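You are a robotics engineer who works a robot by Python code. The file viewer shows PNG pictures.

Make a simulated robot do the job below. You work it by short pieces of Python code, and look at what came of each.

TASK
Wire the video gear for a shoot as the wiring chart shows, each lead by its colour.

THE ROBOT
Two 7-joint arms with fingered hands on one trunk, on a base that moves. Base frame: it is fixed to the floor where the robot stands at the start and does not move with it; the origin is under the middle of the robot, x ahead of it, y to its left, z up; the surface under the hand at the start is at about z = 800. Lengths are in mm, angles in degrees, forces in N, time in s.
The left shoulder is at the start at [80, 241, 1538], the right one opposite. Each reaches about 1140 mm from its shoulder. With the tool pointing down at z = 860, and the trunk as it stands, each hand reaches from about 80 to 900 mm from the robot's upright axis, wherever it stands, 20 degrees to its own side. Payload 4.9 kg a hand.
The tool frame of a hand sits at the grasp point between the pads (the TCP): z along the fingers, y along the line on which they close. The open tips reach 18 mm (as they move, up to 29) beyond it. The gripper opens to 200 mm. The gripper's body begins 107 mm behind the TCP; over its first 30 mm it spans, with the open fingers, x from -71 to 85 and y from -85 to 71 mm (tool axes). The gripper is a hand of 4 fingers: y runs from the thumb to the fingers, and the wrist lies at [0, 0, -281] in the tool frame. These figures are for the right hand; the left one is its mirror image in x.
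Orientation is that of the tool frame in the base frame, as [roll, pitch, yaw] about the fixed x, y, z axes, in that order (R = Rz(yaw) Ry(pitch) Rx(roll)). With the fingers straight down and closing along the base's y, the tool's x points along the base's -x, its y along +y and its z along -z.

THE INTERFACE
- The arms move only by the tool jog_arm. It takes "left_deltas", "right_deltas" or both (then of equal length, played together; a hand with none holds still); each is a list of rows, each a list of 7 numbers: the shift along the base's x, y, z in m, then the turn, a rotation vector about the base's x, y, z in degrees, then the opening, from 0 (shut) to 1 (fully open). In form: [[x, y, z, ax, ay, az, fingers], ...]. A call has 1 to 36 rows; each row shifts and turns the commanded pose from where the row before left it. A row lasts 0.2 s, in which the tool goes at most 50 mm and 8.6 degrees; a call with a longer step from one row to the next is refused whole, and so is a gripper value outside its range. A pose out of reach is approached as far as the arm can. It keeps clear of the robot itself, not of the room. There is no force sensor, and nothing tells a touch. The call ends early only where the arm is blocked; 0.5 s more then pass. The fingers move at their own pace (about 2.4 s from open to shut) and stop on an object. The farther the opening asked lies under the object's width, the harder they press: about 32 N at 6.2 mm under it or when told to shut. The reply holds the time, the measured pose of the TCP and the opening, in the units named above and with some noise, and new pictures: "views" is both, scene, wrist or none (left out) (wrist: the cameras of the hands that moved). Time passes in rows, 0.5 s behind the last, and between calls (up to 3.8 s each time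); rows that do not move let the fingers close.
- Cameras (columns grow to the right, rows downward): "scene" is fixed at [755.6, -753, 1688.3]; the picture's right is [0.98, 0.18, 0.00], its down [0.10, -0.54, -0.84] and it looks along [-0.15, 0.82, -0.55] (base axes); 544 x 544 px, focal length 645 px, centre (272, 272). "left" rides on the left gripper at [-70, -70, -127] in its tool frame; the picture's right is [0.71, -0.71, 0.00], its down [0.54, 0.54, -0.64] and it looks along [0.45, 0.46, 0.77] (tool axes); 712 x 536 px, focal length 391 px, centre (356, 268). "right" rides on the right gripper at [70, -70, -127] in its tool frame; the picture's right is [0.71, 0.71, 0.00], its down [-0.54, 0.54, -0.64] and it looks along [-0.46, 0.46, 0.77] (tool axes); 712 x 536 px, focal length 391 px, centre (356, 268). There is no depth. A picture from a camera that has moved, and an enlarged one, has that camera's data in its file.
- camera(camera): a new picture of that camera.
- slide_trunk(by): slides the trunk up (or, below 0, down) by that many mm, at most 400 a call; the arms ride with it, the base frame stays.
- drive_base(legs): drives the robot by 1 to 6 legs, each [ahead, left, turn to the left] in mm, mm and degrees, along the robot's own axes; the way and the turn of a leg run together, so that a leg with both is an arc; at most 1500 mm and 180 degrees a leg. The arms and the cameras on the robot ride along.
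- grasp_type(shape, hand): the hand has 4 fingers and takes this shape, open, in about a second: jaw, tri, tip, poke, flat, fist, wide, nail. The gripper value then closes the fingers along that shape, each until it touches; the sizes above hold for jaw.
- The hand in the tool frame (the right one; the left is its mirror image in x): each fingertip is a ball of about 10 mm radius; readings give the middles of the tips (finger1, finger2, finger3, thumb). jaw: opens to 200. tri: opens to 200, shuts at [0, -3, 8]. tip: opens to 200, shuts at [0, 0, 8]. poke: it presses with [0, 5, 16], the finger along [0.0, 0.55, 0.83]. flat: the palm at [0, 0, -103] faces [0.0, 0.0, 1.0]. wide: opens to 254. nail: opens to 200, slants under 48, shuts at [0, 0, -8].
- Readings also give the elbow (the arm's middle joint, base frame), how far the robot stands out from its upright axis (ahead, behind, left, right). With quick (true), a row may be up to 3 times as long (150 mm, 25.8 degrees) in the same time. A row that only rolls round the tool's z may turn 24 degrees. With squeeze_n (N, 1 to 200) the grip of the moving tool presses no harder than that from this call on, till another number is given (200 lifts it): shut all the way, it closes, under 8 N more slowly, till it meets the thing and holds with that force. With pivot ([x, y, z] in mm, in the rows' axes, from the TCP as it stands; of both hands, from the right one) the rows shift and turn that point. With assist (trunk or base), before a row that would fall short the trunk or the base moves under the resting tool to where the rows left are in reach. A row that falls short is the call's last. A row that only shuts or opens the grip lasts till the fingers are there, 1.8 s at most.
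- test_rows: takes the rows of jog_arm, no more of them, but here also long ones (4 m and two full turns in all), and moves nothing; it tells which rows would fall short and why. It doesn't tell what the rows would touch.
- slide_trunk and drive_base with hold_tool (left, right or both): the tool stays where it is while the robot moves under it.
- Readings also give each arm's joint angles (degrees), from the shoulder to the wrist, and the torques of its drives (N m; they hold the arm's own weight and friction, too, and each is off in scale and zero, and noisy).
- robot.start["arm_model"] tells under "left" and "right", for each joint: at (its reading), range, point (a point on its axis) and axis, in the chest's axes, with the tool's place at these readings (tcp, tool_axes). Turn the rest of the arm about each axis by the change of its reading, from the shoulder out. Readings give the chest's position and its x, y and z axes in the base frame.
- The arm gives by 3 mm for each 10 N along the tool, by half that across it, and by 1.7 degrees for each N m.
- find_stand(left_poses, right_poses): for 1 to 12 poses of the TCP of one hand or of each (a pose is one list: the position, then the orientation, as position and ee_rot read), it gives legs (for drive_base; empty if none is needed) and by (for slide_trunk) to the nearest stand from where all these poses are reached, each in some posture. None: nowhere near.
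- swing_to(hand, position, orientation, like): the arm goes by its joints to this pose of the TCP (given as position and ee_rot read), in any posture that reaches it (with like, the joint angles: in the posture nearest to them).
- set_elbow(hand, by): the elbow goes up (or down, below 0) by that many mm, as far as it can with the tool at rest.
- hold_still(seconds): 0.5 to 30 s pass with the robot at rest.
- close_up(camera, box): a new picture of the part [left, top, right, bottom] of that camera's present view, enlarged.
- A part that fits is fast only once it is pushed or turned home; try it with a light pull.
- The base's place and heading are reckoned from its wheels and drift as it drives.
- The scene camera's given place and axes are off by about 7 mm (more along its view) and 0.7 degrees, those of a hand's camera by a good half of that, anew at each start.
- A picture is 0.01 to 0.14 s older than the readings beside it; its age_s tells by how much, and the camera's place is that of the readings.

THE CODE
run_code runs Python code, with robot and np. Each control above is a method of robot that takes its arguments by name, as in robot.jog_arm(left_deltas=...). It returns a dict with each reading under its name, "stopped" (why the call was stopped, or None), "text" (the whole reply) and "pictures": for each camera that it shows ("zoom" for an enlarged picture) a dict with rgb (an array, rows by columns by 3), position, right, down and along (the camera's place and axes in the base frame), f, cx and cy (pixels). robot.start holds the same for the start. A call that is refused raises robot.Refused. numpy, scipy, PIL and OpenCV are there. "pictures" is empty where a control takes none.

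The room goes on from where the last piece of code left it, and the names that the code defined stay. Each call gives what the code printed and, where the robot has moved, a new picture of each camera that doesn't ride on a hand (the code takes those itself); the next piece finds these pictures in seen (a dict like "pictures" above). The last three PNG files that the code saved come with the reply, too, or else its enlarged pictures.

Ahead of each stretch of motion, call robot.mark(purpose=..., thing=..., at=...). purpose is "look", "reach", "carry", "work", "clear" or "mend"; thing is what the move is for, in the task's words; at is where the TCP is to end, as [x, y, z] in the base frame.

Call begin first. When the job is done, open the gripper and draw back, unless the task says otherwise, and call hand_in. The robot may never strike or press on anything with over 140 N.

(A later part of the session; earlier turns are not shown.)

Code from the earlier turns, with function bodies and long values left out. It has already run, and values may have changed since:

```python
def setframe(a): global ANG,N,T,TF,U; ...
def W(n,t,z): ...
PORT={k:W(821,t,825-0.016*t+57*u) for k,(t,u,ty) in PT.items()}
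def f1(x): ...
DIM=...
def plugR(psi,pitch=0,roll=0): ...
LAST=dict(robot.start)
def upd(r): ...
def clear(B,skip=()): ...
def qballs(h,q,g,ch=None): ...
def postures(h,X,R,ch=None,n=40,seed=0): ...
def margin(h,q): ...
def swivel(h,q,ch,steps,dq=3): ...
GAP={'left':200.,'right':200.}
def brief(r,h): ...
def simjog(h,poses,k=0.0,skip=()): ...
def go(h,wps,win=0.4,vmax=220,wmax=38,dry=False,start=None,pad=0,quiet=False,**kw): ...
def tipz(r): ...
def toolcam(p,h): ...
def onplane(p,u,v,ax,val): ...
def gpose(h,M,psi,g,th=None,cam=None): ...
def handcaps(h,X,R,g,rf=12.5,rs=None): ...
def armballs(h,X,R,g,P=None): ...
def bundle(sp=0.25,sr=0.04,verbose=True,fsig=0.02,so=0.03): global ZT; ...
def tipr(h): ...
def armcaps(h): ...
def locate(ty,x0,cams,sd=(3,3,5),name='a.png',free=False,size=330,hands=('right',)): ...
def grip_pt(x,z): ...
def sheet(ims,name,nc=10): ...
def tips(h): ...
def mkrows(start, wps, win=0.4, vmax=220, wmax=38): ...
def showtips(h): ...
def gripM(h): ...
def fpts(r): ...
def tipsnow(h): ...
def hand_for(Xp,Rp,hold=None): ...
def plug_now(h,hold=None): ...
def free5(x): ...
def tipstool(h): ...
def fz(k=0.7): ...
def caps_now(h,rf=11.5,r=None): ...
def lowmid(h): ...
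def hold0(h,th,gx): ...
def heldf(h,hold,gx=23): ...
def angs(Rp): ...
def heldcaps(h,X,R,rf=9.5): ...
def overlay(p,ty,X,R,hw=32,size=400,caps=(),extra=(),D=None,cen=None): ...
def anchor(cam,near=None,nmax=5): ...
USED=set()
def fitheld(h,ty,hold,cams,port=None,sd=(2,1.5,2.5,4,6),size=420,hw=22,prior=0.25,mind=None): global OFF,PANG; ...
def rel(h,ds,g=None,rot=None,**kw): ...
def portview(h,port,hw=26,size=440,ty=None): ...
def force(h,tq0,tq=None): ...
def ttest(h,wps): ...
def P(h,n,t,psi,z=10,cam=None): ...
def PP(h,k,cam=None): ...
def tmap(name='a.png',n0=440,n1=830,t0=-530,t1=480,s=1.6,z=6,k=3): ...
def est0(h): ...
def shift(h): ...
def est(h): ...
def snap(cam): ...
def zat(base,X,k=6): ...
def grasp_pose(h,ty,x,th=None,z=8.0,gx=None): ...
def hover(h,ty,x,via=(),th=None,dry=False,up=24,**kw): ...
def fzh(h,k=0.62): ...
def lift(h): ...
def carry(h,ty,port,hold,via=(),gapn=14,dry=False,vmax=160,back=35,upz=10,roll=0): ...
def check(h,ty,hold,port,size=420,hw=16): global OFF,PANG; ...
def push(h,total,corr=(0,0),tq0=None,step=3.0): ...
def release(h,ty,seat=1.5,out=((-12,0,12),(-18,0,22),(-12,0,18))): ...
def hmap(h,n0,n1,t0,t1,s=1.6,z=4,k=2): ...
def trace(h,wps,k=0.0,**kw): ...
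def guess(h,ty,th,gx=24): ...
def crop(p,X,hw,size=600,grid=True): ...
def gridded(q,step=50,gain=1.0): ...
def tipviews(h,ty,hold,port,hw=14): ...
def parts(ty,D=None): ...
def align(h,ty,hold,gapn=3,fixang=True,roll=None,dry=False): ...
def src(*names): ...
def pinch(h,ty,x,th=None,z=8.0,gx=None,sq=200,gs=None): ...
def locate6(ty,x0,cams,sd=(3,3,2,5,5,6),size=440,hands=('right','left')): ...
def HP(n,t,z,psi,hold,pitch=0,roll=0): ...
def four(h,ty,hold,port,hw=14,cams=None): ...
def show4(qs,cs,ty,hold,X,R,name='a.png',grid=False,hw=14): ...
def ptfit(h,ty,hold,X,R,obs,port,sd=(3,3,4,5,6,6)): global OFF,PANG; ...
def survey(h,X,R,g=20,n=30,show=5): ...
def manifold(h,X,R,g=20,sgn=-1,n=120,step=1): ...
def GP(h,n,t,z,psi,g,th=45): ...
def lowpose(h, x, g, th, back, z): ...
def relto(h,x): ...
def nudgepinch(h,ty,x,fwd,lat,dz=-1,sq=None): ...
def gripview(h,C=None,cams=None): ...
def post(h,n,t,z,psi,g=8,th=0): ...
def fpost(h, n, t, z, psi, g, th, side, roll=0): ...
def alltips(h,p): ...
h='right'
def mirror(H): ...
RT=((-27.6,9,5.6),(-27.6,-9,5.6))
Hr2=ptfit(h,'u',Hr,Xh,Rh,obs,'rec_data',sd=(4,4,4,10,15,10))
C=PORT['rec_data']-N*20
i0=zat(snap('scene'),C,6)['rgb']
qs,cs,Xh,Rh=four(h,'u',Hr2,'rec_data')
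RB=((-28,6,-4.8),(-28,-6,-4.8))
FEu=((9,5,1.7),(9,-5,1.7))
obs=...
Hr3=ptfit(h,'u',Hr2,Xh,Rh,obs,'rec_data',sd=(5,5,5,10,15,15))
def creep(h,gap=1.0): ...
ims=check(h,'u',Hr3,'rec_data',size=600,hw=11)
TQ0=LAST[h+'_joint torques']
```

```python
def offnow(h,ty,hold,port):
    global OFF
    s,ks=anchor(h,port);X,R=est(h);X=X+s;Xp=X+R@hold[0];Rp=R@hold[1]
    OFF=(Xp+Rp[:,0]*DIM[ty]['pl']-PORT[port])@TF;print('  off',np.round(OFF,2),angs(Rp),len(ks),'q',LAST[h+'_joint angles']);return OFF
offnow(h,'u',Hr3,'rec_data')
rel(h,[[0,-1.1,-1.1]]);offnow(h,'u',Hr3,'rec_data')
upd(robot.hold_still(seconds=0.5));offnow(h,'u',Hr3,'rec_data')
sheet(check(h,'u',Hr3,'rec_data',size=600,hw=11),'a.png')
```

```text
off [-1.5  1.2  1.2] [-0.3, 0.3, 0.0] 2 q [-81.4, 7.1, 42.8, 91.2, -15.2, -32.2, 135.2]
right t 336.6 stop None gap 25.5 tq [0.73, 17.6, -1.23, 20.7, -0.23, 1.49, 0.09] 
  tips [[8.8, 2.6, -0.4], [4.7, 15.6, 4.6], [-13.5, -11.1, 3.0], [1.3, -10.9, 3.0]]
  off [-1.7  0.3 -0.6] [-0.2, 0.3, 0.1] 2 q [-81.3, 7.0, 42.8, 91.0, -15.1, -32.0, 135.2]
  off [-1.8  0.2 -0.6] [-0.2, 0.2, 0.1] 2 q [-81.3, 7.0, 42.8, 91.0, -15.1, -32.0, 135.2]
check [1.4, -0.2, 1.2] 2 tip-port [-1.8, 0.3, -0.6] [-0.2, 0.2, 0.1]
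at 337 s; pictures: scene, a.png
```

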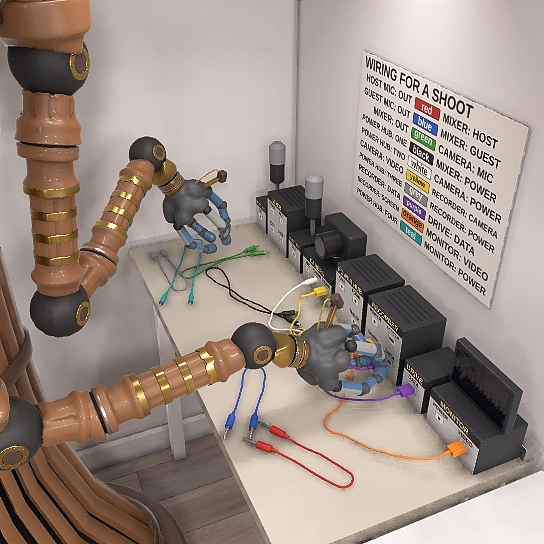

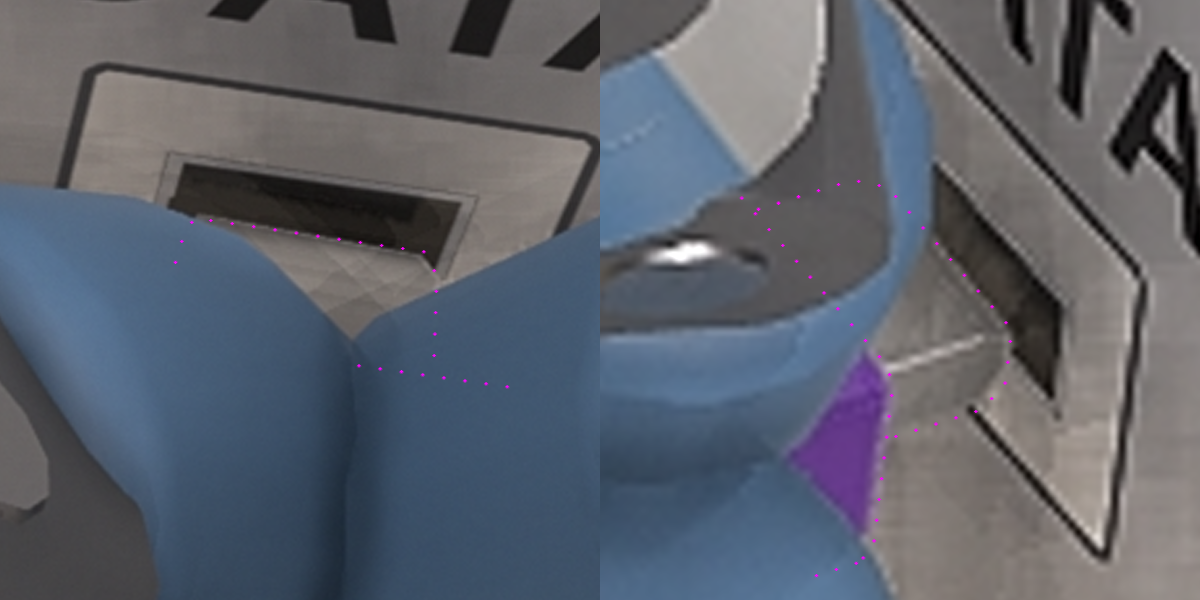

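```python
robot.mark(purpose='work',thing='purple lead into recorder data socket',at=[float(v) for v in est(h)[0]+N*16])
TQ0=LAST[h+'_joint torques']
rel(h,[[0.8,-0.1,0.7],[1.7,0,0],[1.7,0,0]]);print(force(h,TQ0))
sheet(check(h,'u',Hr3,'rec_data',size=600,hw=11),'a.png')
```

```text
right t 338.2 stop None gap 25.6 tq [1.25, 19.83, -1.11, 20.82, -0.04, 1.64, 0.03] 
  tips [[8.0, 2.6, 0.0], [4.7, 15.6, 4.6], [-13.5, -11.1, 3.0], [1.3, -10.9, 3.0]]
[5.7, 0.1, -2.0]
check [1.1, -0.1, 0.3] 2 tip-port [1.5, -0.0, -0.1] [-0.2, 0.3, 0.0]
at 338 s; pictures: scene, a.png
```

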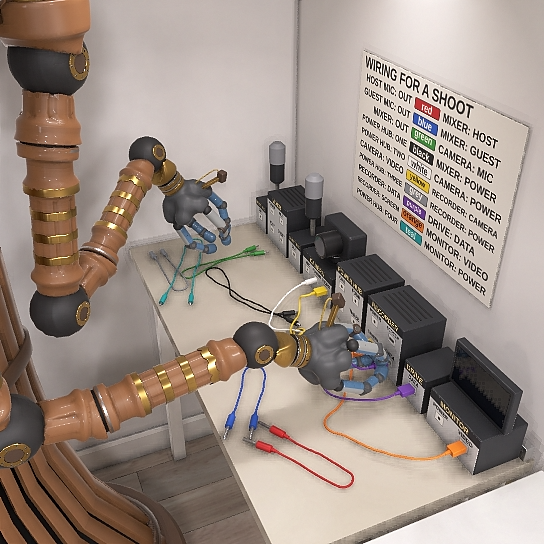

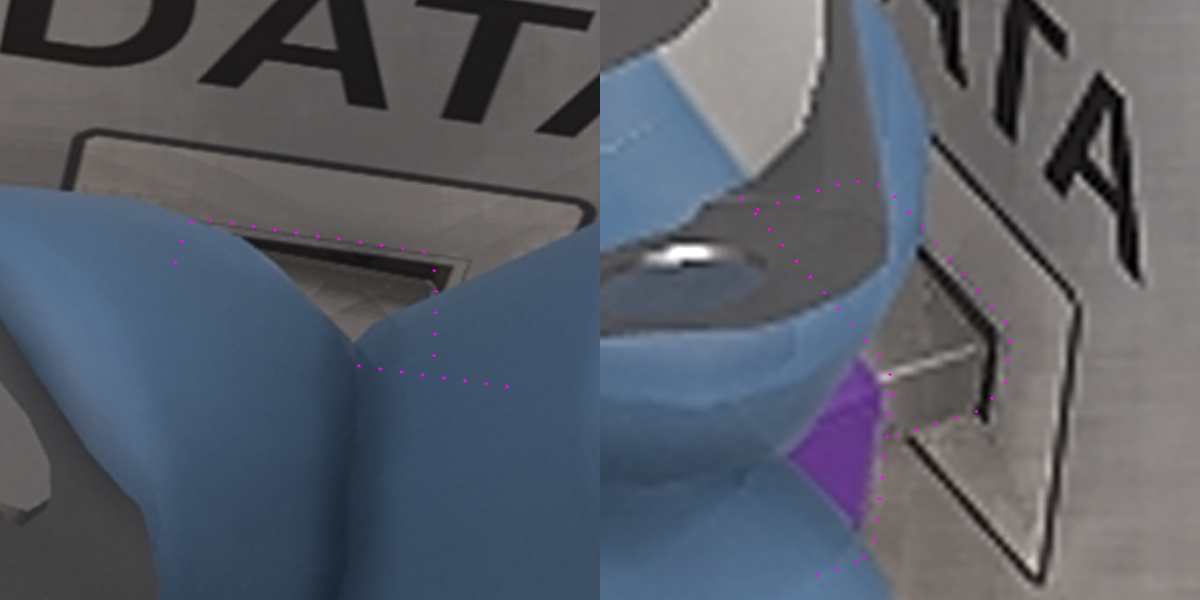

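```python
rel(h,[[2.3,0,-0.1]]*3);print(force(h,TQ0))
sheet(check(h,'u',Hr3,'rec_data',size=600,hw=13),'a.png')
```

```text
right t 339.1 stop None gap 25.9 tq [2.11, 22.43, -1.03, 20.61, -0.07, 2.03, 0.05] 
  tips [[8.0, 2.6, 0.0], [4.7, 15.6, 4.6], [-12.8, -10.9, 2.0], [1.3, -10.9, 3.0]]
[13.5, 0.1, -4.2]
check [1.5, -0.1, 0.7] 2 tip-port [4.2, -0.2, 0.3] [-0.2, 0.0, -0.0]
at 339 s; pictures: scene, a.png
```

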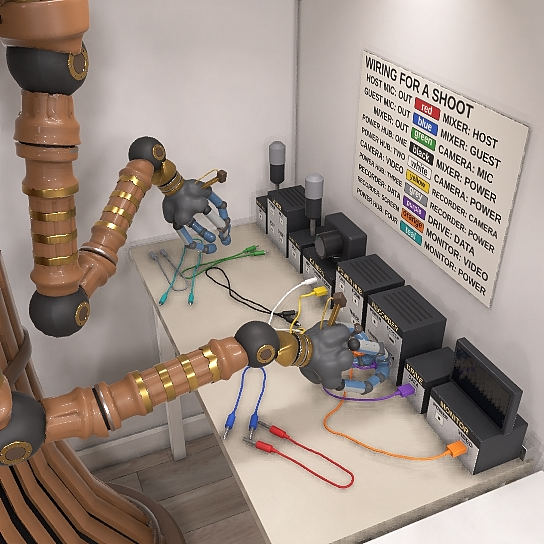

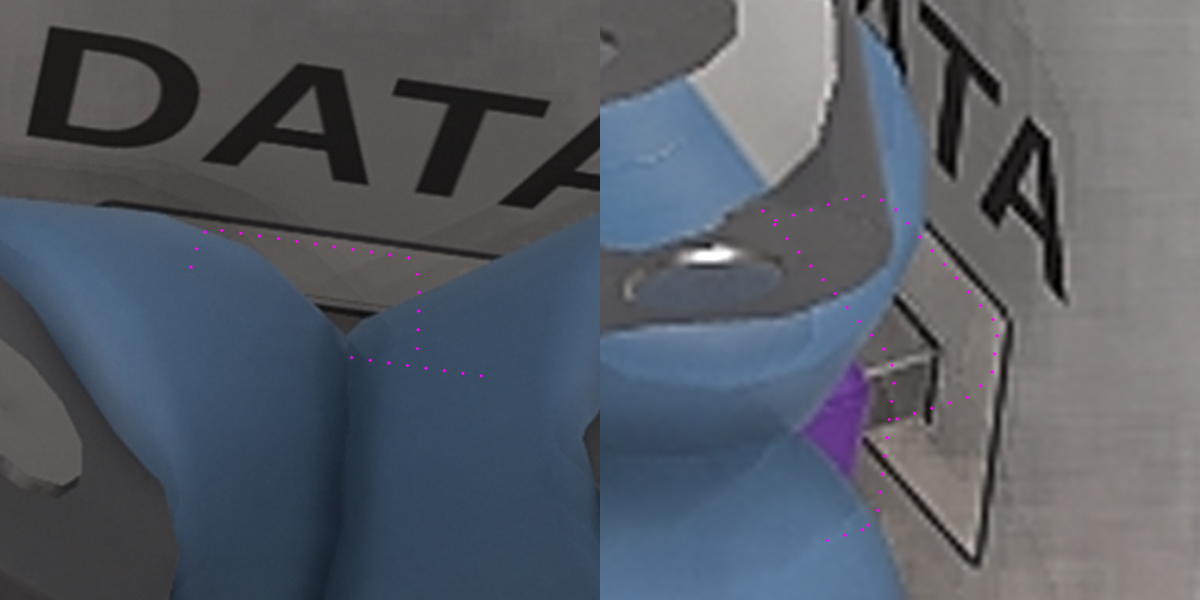

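```python
rel(h,[[0,0,0],[1,0,-0.3],[2.3,0,-0.2],[2.3,0,0]],squeeze_n=26);print(force(h,TQ0))
sheet(check(h,'u',Hr3,'rec_data',size=500,hw=13)+portview(h,'rec_data',hw=24,size=500),'a.png')
```

```text
right t 340.0 stop None gap 26.6 tq [1.29, 25.43, -1.75, 19.23, 0.49, 2.23, 0.14] 
  tips [[8.0, 2.6, 0.0], [4.7, 15.6, 4.6], [-12.0, -11.9, 1.1], [0.1, -9.5, 1.2]]
[23.9, 2.3, -8.7]
check [1.0, 0.1, 0.1] 2 tip-port [5.8, -0.6, 1.7] [-0.2, 0.3, -0.2]
at 340 s; pictures: scene, a.png
```

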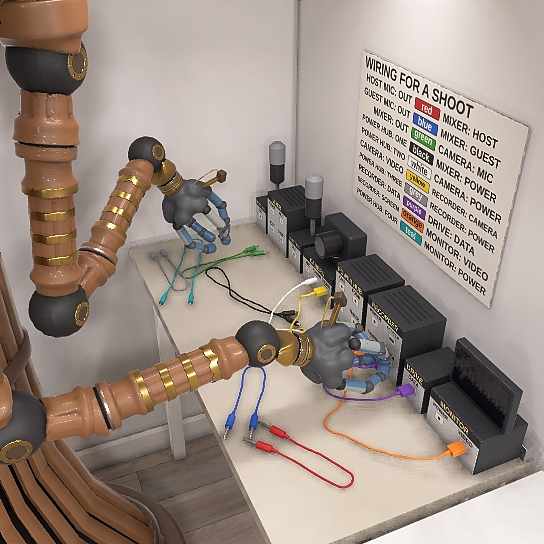

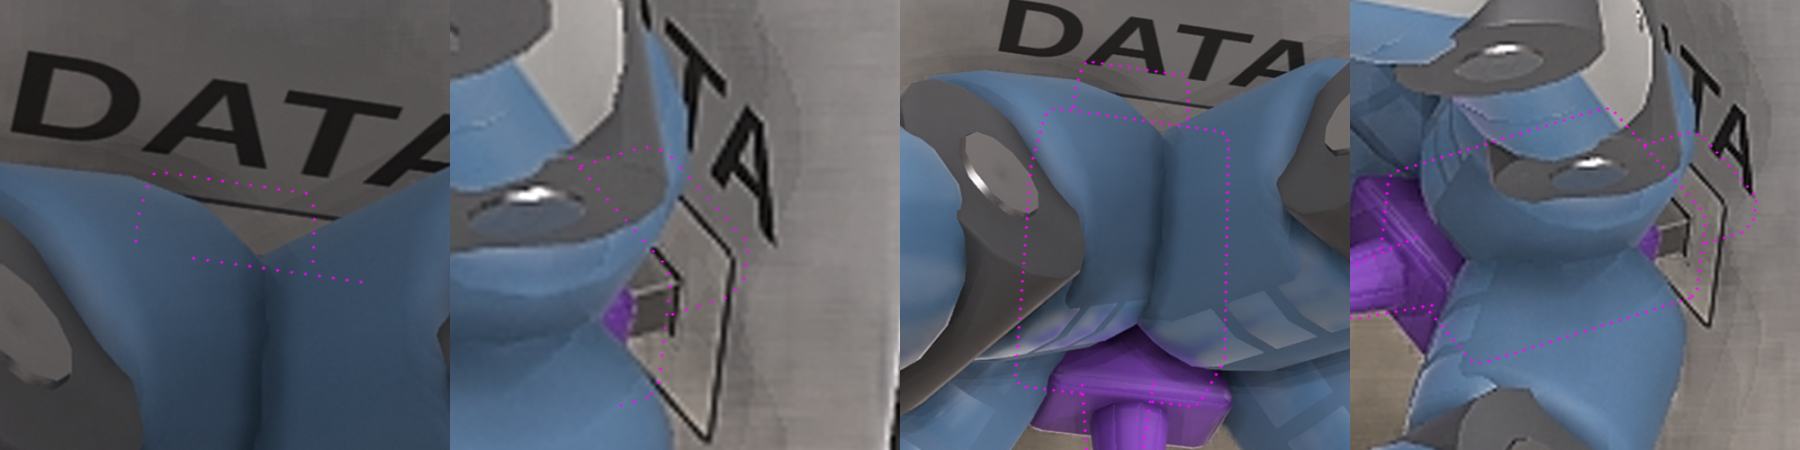

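```python
Hin=(lambda X,R:(R.T@(PORT['rec_data']-N*5.8-X),R.T@plugR(0,-4)))(*est(h))
qs,cs,Xh,Rh=four(h,'u',Hin,'rec_data');show4(qs,cs,'u',Hin,Xh,Rh,grid=True);showtips(h)
```

```text
tips [[8.0, 2.6, 0.0], [4.7, 15.6, 4.6], [-12.0, -11.9, 1.1], [0.1, -9.5, 1.2]] 
  in table frame [[791.0, -245.5, 57.2], [790.6, -254.5, 46.2], [788.9, -222.3, 48.9], [792.5, -231.0, 56.8]]
at 340 s; pictures: a.png
```

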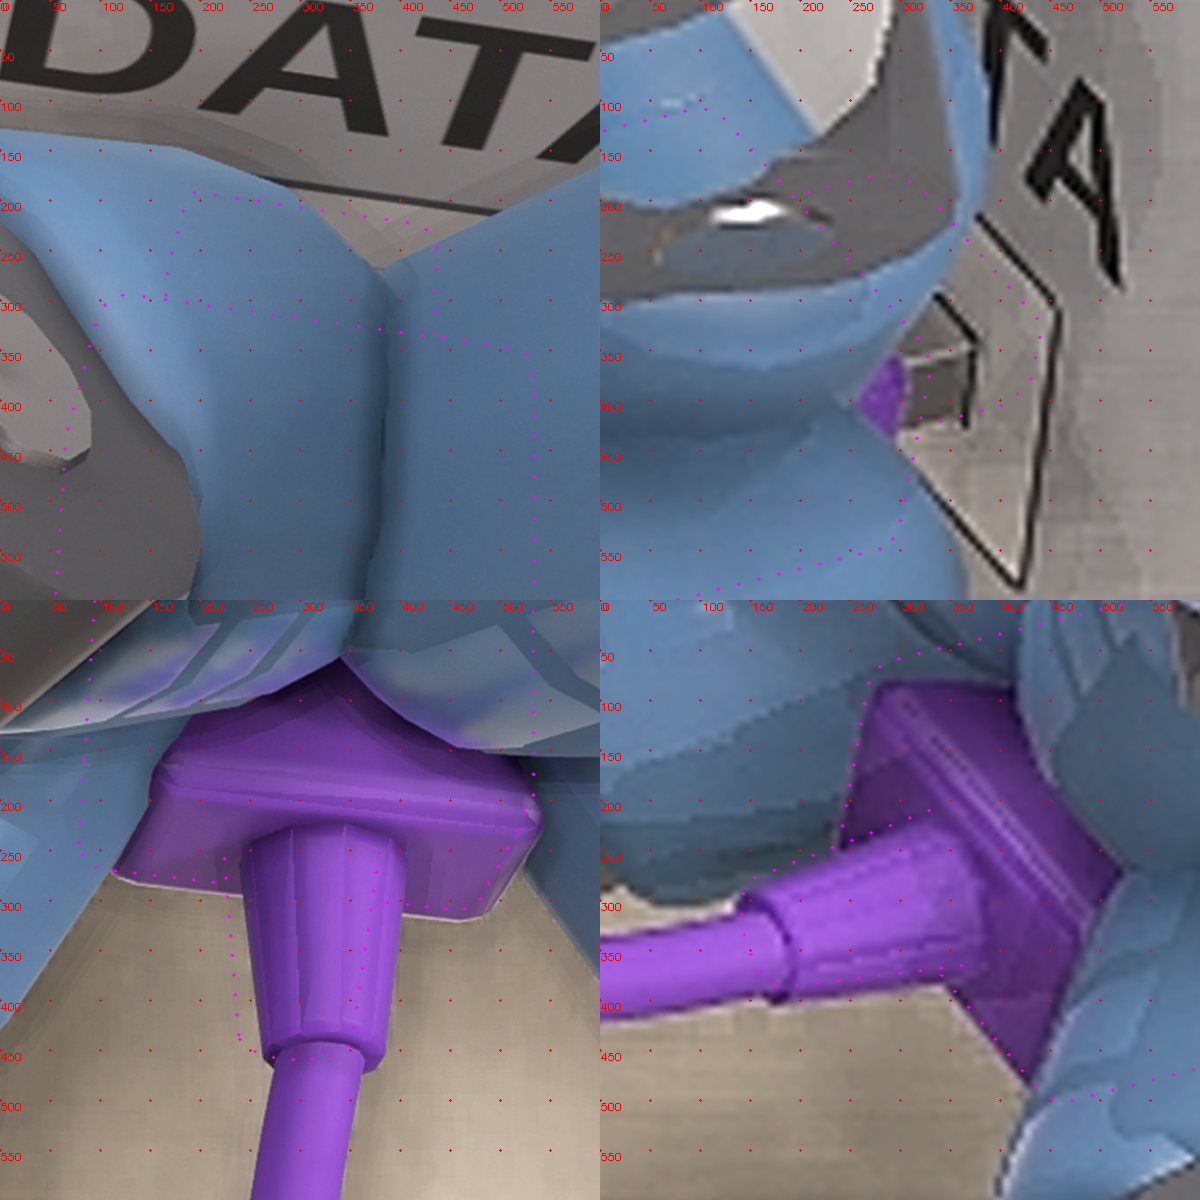

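```python
rel(h,[[-2.5,0.5,-1.5],[-1.5,0.6,-2],[0,0,-0.5]]);print(force(h,TQ0))
i0=portview(h,'rec_data',hw=24,size=450)
rel(h,[[1.5,0,0],[1.5,0,0]]);print(force(h,TQ0))
sheet(i0+portview(h,'rec_data',hw=24,size=450),'b.png')
qs,cs,Xh,Rh=four(h,'u',(lambda X,R:(R.T@(PORT['rec_data']-N*5.8-X),R.T@plugR(0,0)))(*est(h)),'rec_data');show4(qs,cs,'u',(Rh.T@(PORT['rec_data']-N*5.8-Xh),Rh.T@plugR(0,0)),Xh,Rh)
```

```text
right t 340.7 stop None gap 26.6 tq [-1.76, 22.32, -2.35, 14.12, 1.03, 1.24, 0.12] 
  tips [[8.0, 2.6, 0.0], [4.7, 15.6, 4.6], [-12.0, -11.9, 1.1], [0.1, -9.5, 1.2]]
[28.6, 5.1, -15.9]
right t 341.4 stop None gap 26.9 tq [-0.6, 25.24, -3.01, 14.99, 1.24, 1.71, 0.09] 
  tips [[7.7, 1.4, -0.5], [5.5, 15.6, 2.7], [-12.0, -11.9, 1.1], [0.1, -9.5, 1.2]]
[34.1, 5.6, -16.6]
at 341 s; pictures: scene, b.png, a.png
```

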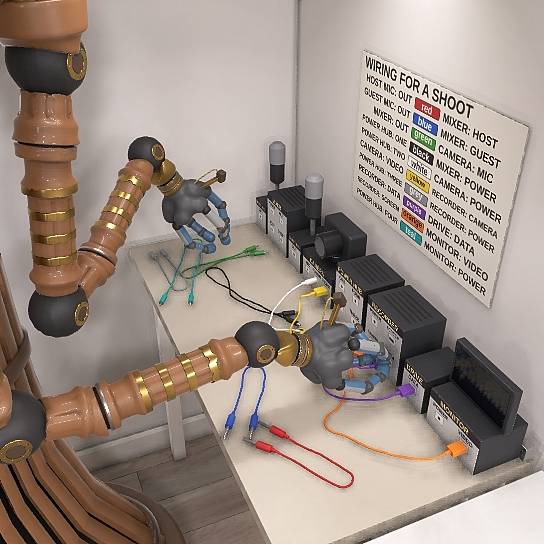

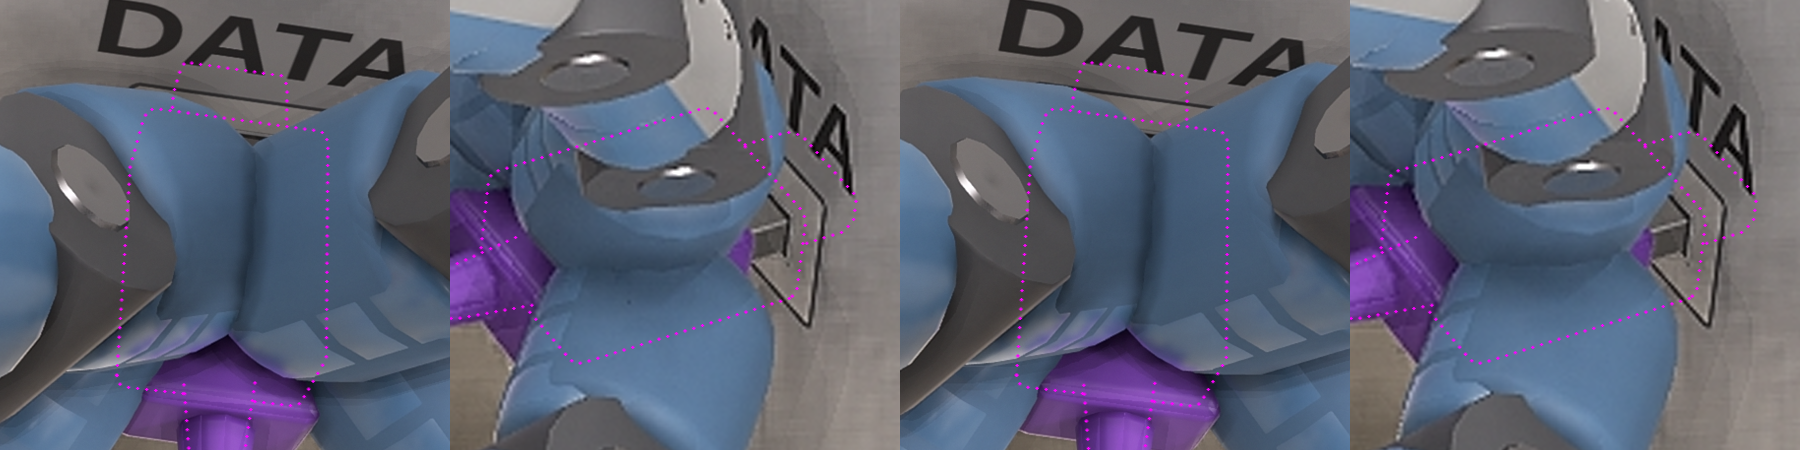

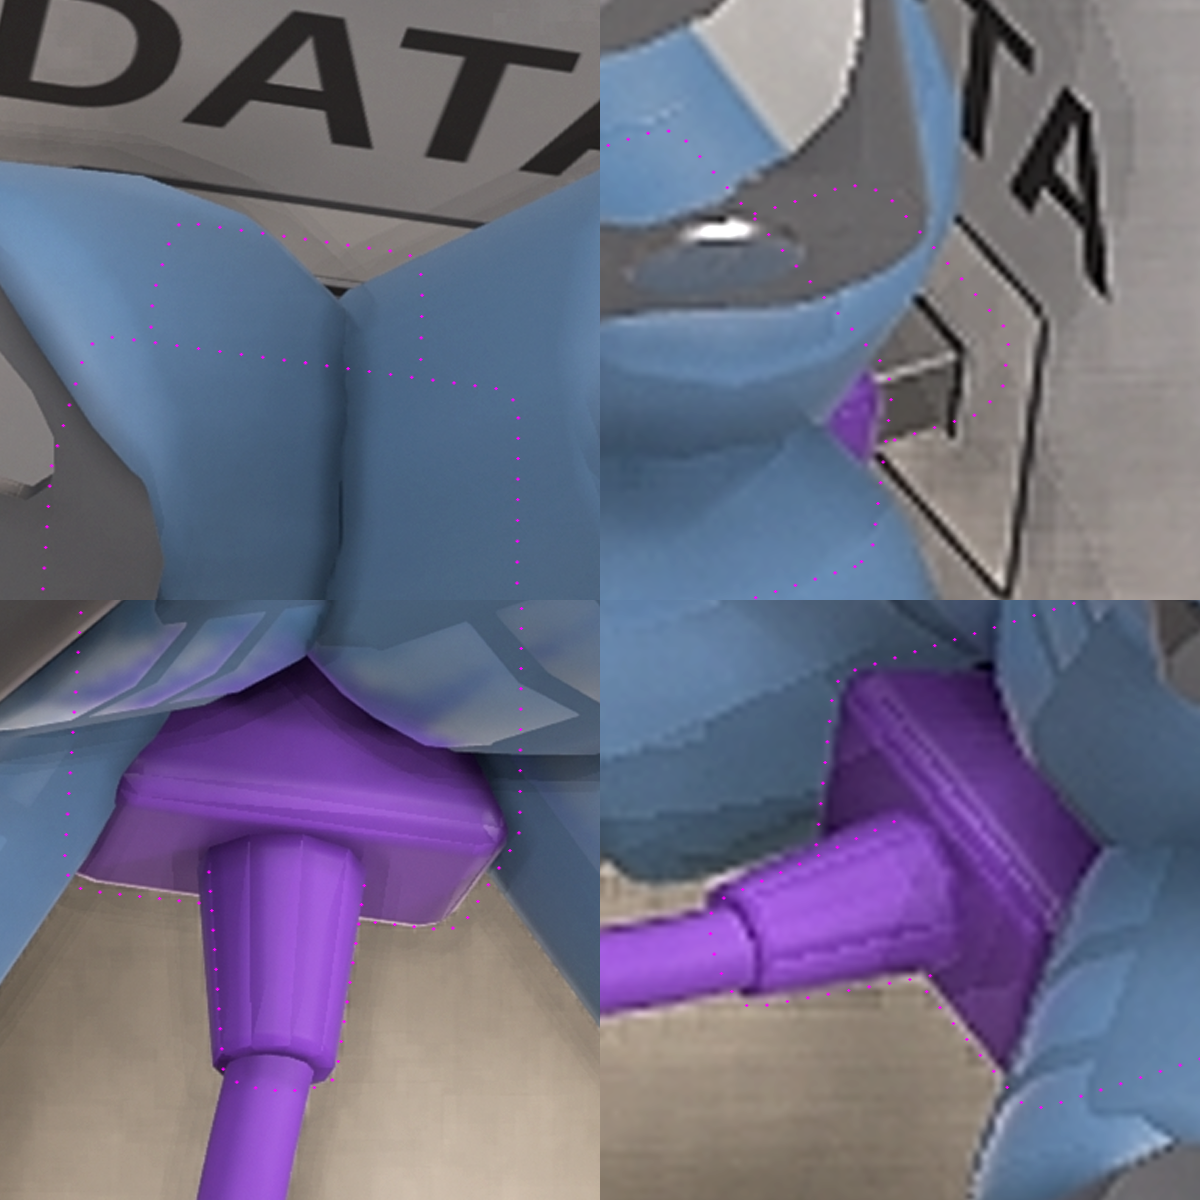

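```python
pv=[float(v) for v in PORT['rec_data']-est(h)[0]]
rel(h,[[-1.5,-0.5,1.5,-4,0,0],[0,0,0,-1,0,0],[0,0,0,5,0,0],[0,0,0,5,0,0],[0,0,0,-5,0,0]],pivot=pv);print(force(h,TQ0))
Hin=(lambda X,R:(R.T@(PORT['rec_data']-N*5.8-X),R.T@plugR(0,0)))(*est(h))
qs,cs,Xh,Rh=four(h,'u',Hin,'rec_data');show4(qs,cs,'u',(Rh.T@(PORT['rec_data']-N*5.8-Xh),Rh.T@plugR(0,0)),Xh,Rh)
```

```text
right t 342.8 stop None gap 27.0 tq [-0.03, 21.48, -1.53, 15.91, 0.56, 1.29, 0.08] 
  tips [[7.5, 1.2, -0.1], [6.3, 15.2, 2.5], [-12.0, -11.9, 1.1], [0.1, -9.5, 1.2]]
[23.1, 2.8, -12.4]
at 343 s; pictures: scene, a.png
```

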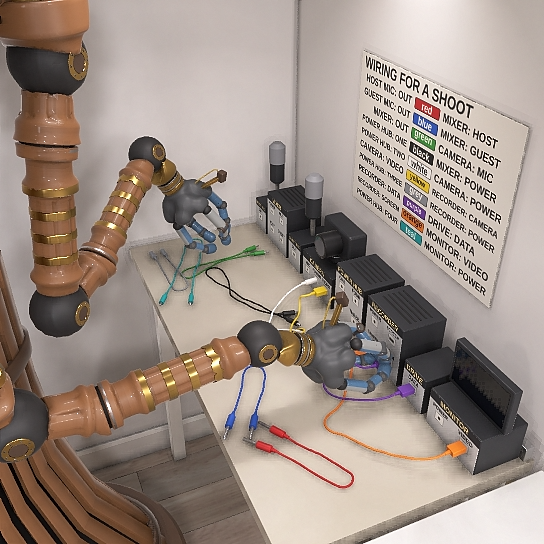

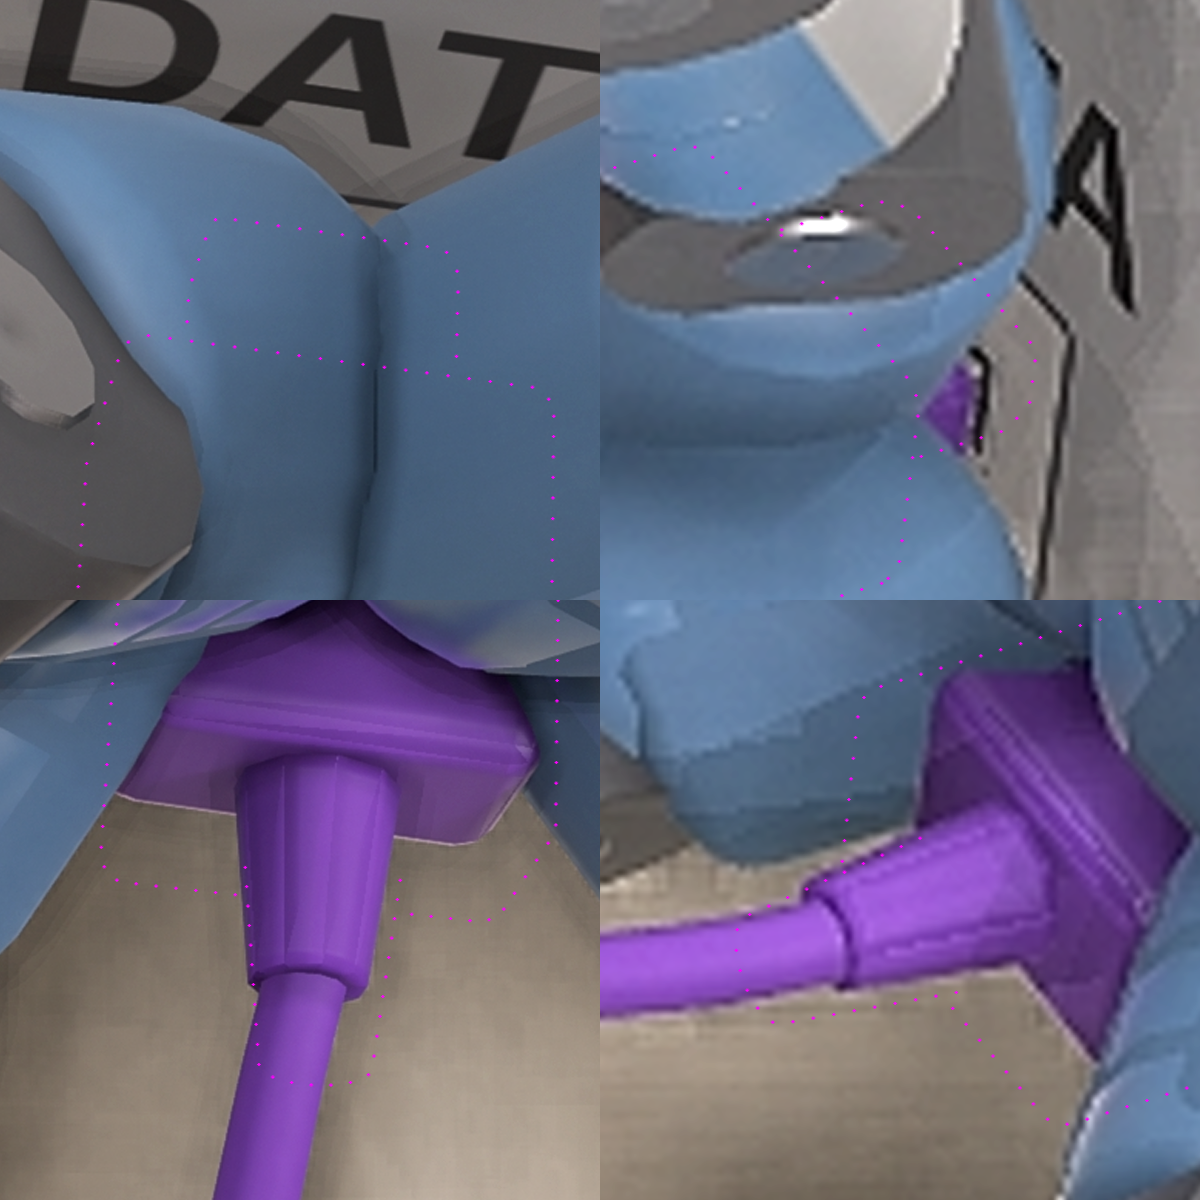

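```python
pv=[float(v) for v in PORT['rec_data']-est(h)[0]]
rel(h,[[1.5,0,-0.5,-2.5,0,0],[1.2,0,-0.3,0,0,0],[0.8,0,0,4,0,0],[0,0,0,-2.5,0,0]],pivot=pv);print(force(h,TQ0))
Hin=(lambda X,R:(R.T@(PORT['rec_data']-X),R.T@plugR(0,0)))(*est(h))
qs,cs,Xh,Rh=four(h,'u',Hin,'rec_data');show4(qs,cs,'u',(Rh.T@(PORT['rec_data']-Xh),Rh.T@plugR(0,0)),Xh,Rh);showtips(h)
```

```text
right t 343.8 stop None gap 27.0 tq [-0.81, 20.56, -2.11, 14.79, 0.65, 1.07, 0.04] 
  tips [[7.6, 1.9, 0.1], [5.6, 16.4, 2.5], [-10.8, -11.8, 1.2], [0.1, -9.5, 1.2]]
[23.2, 3.6, -13.6]
  tips [[7.6, 1.9, 0.1], [5.6, 16.4, 2.5], [-10.8, -11.8, 1.2], [0.1, -9.5, 1.2]] 
  in table frame [[797.1, -243.8, 54.9], [794.8, -254.9, 45.2], [795.4, -222.3, 47.1], [798.5, -230.2, 54.2]]
at 344 s; pictures: scene, a.png
```

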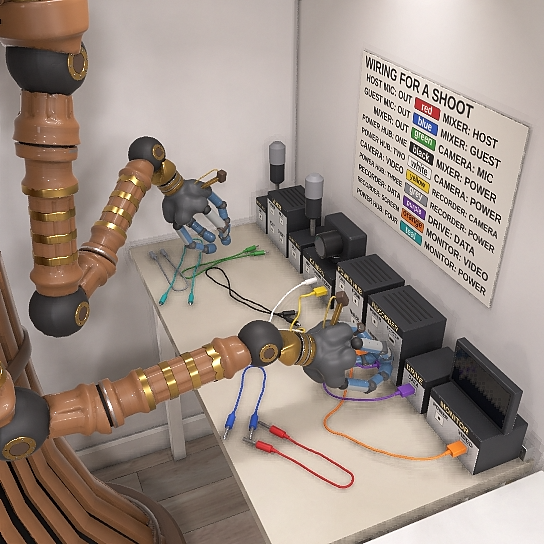

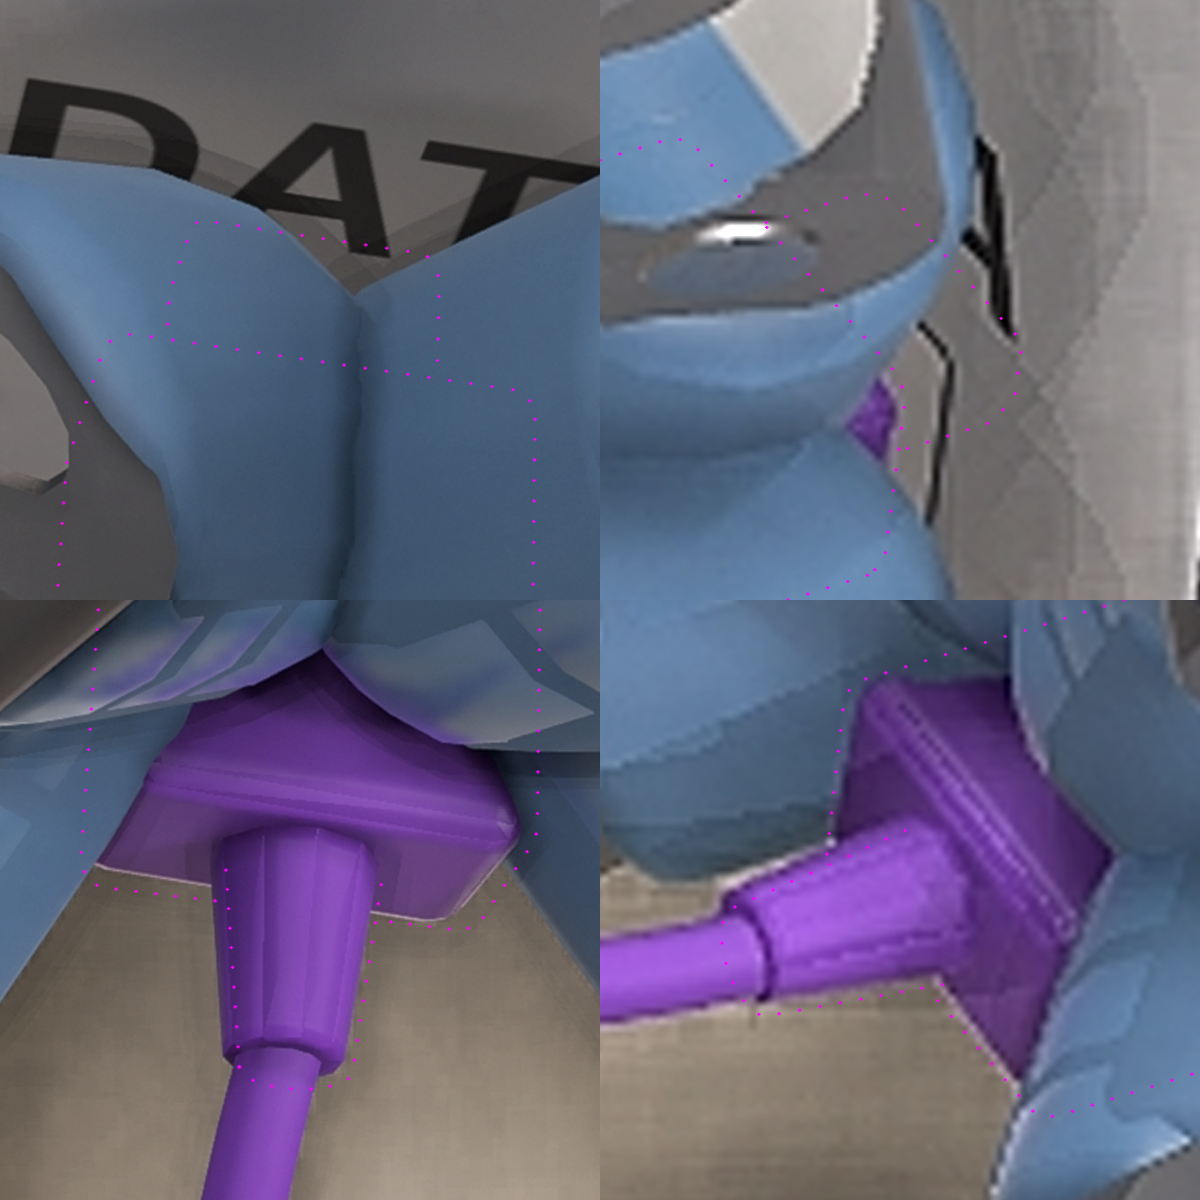

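```python
robot.mark(purpose='clear',thing='purple lead, second plug',at=[float(v) for v in est(h)[0]+W(-62,0,57)])
def release(h,ty,pre=(),out=((-12,0,12),(-18,0,22),(-12,0,18))):
    g=GAP[h];go_=36 if ty in 'hu' else 27 if ty!='j' else 30
    ds=[list(p)+[0,0,0,g] for p in pre]+[[d[0],d[1],d[2],0,0,0,go_] for d in [(-4,0,0),(-2,0,0),(-2,0,0),(-3,0,0.5),(-5,0,3)]+list(out)]
    return rel(h,ds)
release(h,'u',pre=[(-3.5,0,2)]);USED.add('rec_data')
sheet(portview(h,'rec_data',hw=26,size=520),'a.png');tmap('m.png',440,830,-520,130,2.2)
```

```text
right t 346.1 stop None gap 36.5 tq [1.0, 14.97, 0.13, 20.55, -0.54, 1.44, 0.01] 
  tips [[26.5, 0.2, 7.4], [0.7, 28.0, 7.2], [-27.4, -0.5, 7.8], [0.5, -26.6, 8.0]]
at 346 s; pictures: scene, a.png, m.png
```

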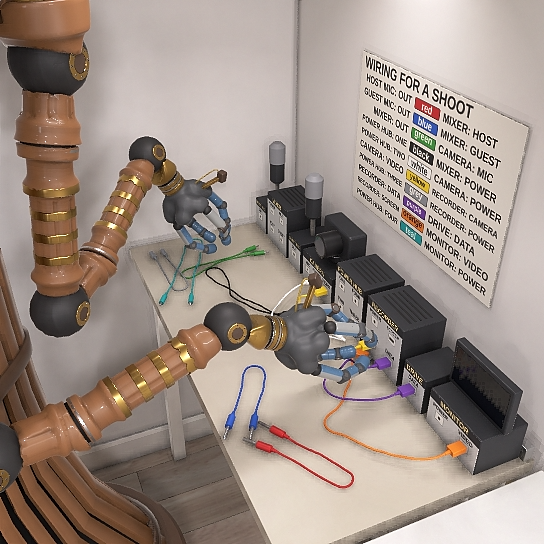

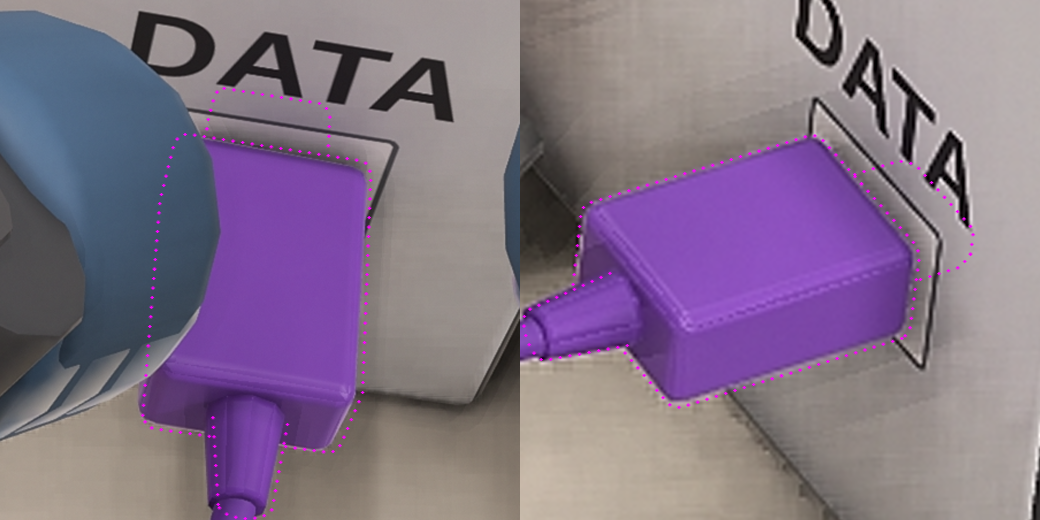

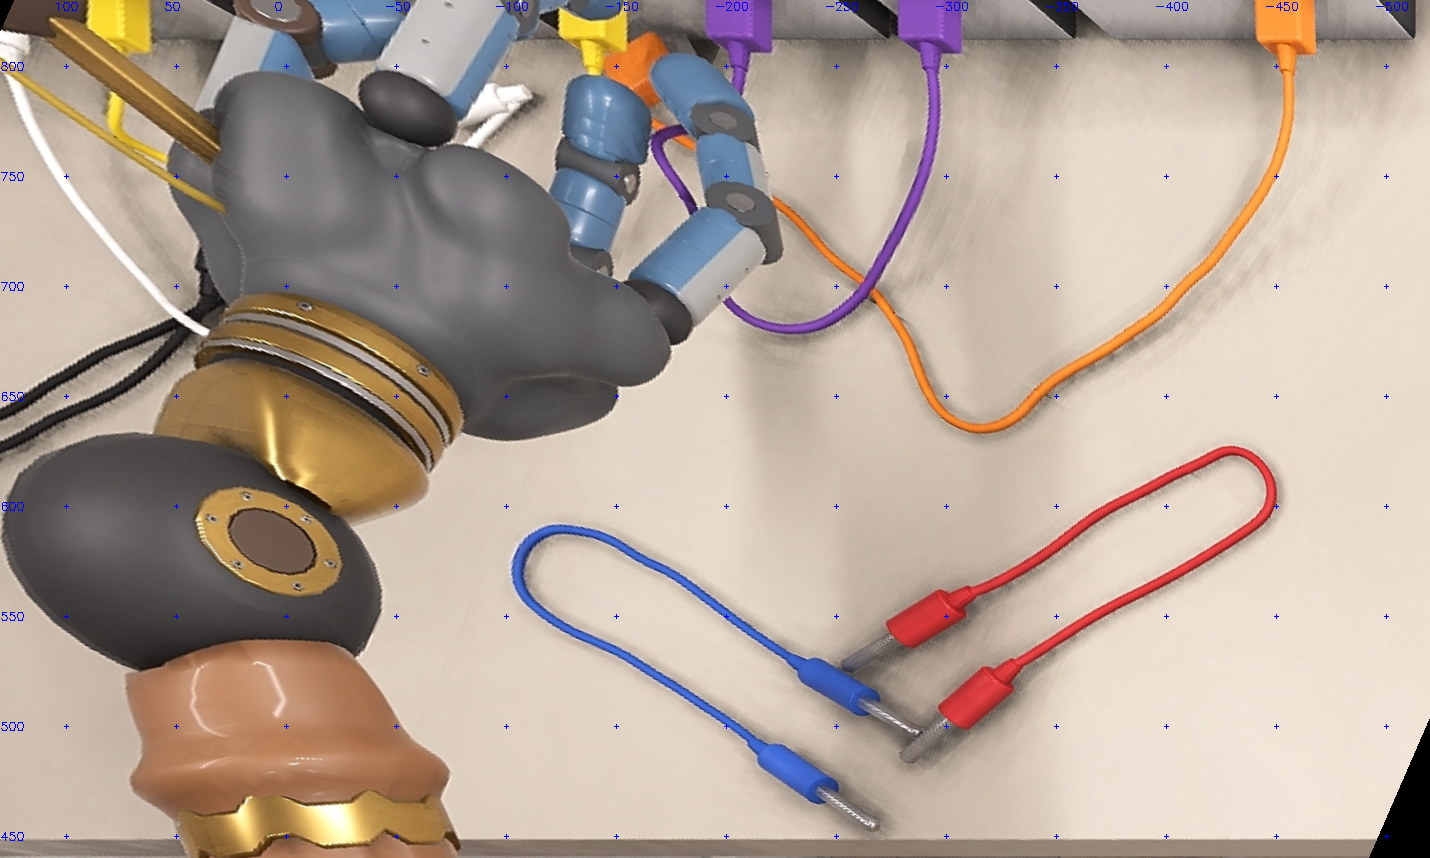

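```python
h='right'
wait=GP(h,712,-140,80,38,29,44)
robot.mark(purpose='reach',thing='white lead, free plug',at=[float(v) for v in wait[0]])
go(h,[wait],squeeze_n=200)
i1=hmap('right',630,820,-160,70,s=4,z=6,k=3);i2=tmap(None,630,820,-160,70,4)
sheet([i1,i2],'a.png');sheet([snap('right')['rgb']],'b.png')
```

```text
right t 348.1 stop None gap 29.4 q [-76.  16.  43. 101.  17. -78.  95.] elb [ 162. -232.  984.] tq [0.95, 23.09, -2.5, 18.82, 1.32, 0.85, 0.09]
  err [-0.1, -0.2, 0.9] [-0.4  0.   0.1]
at 348 s; pictures: scene, a.png, b.png
```

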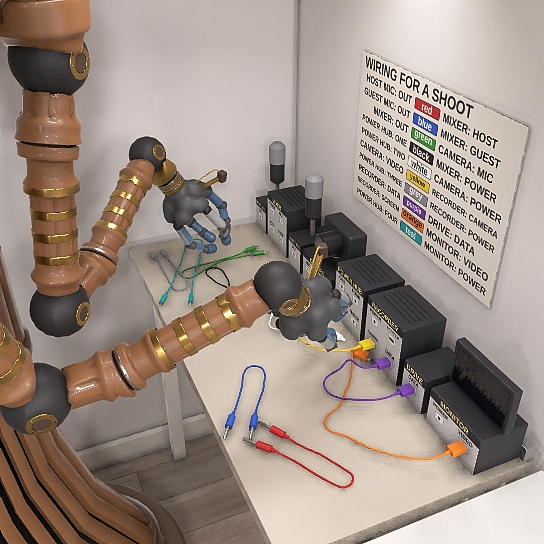

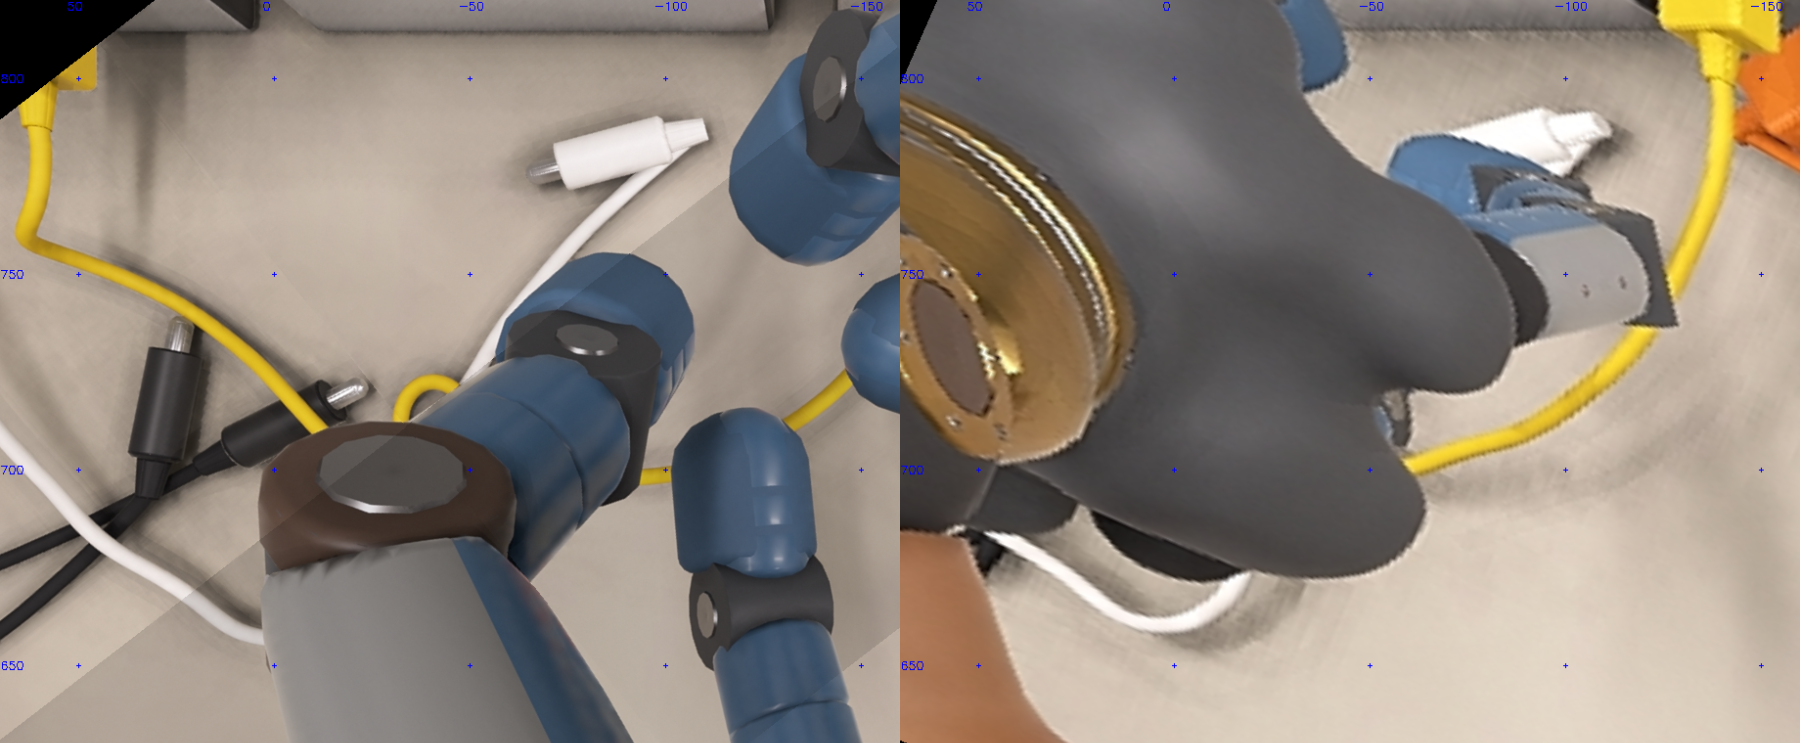

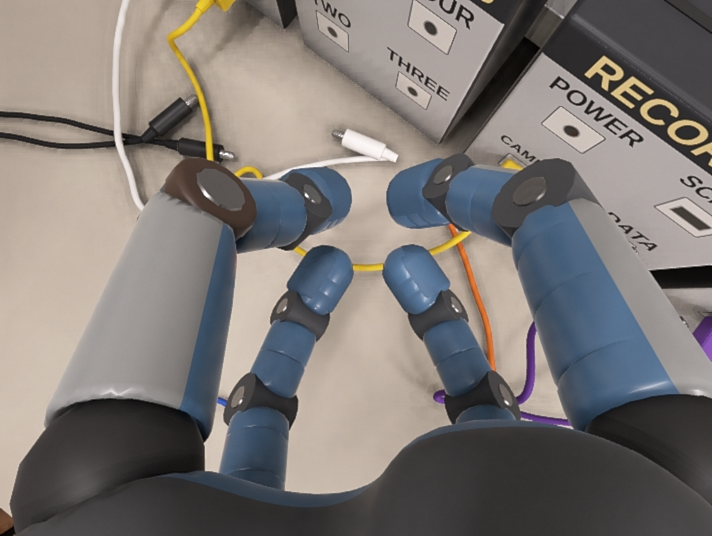

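```python
h='left'
F=lambda n,t,z,ps=-65: fpost(h,n,t,z,ps,34,32,1,15)
print(alltips(h,F(680,-2,10)),alltips(h,F(634,-42,10)))
wp=[F(660,130,85,-40),F(680,2,55),F(680,-2,10)+(60,),F(634,-42,10)+(60,)]
trace(h,wp)
def handdist(pl,pr):
    A=armballs('left',*pl[:3]);B=armballs('right',*pr[:3])
    return min((round(float(np.linalg.norm(a[0]-b[0])-a[1]-b[1])),a[2],b[2]) for a in A for b in B)
print(handdist(F(680,-2,10),est('right')+(29,)),handdist(F(634,-42,10),est('right')+(29,)),handdist(F(634,-42,10),lowpose('right',(778,-68,40),29,45,24,9)))
```

```text
[[702.2, -26.2, 29.5], [680.0, -2.0, 10.0], [650.1, -25.2, 15.2], [672.3, -49.4, 34.8]] [[656.2, -66.2, 29.5], [634.0, -42.0, 10.0], [604.1, -65.2, 15.2], [626.3, -89.4, 34.8]]
19 rows; q [ 62. -26. -22. 131.  21. -97.  80.] err 0 elbow t [22, 18, 15, 17, 28, 31, 28, 20, 10, 3] clear (83, 'finger', 'rec/hub')
   ['every row is in reach']
(58, 'camera', 'finger') (30, 'camera', 'finger') (17, 'finger', 'finger')
at 348 s; pictures: scene
```

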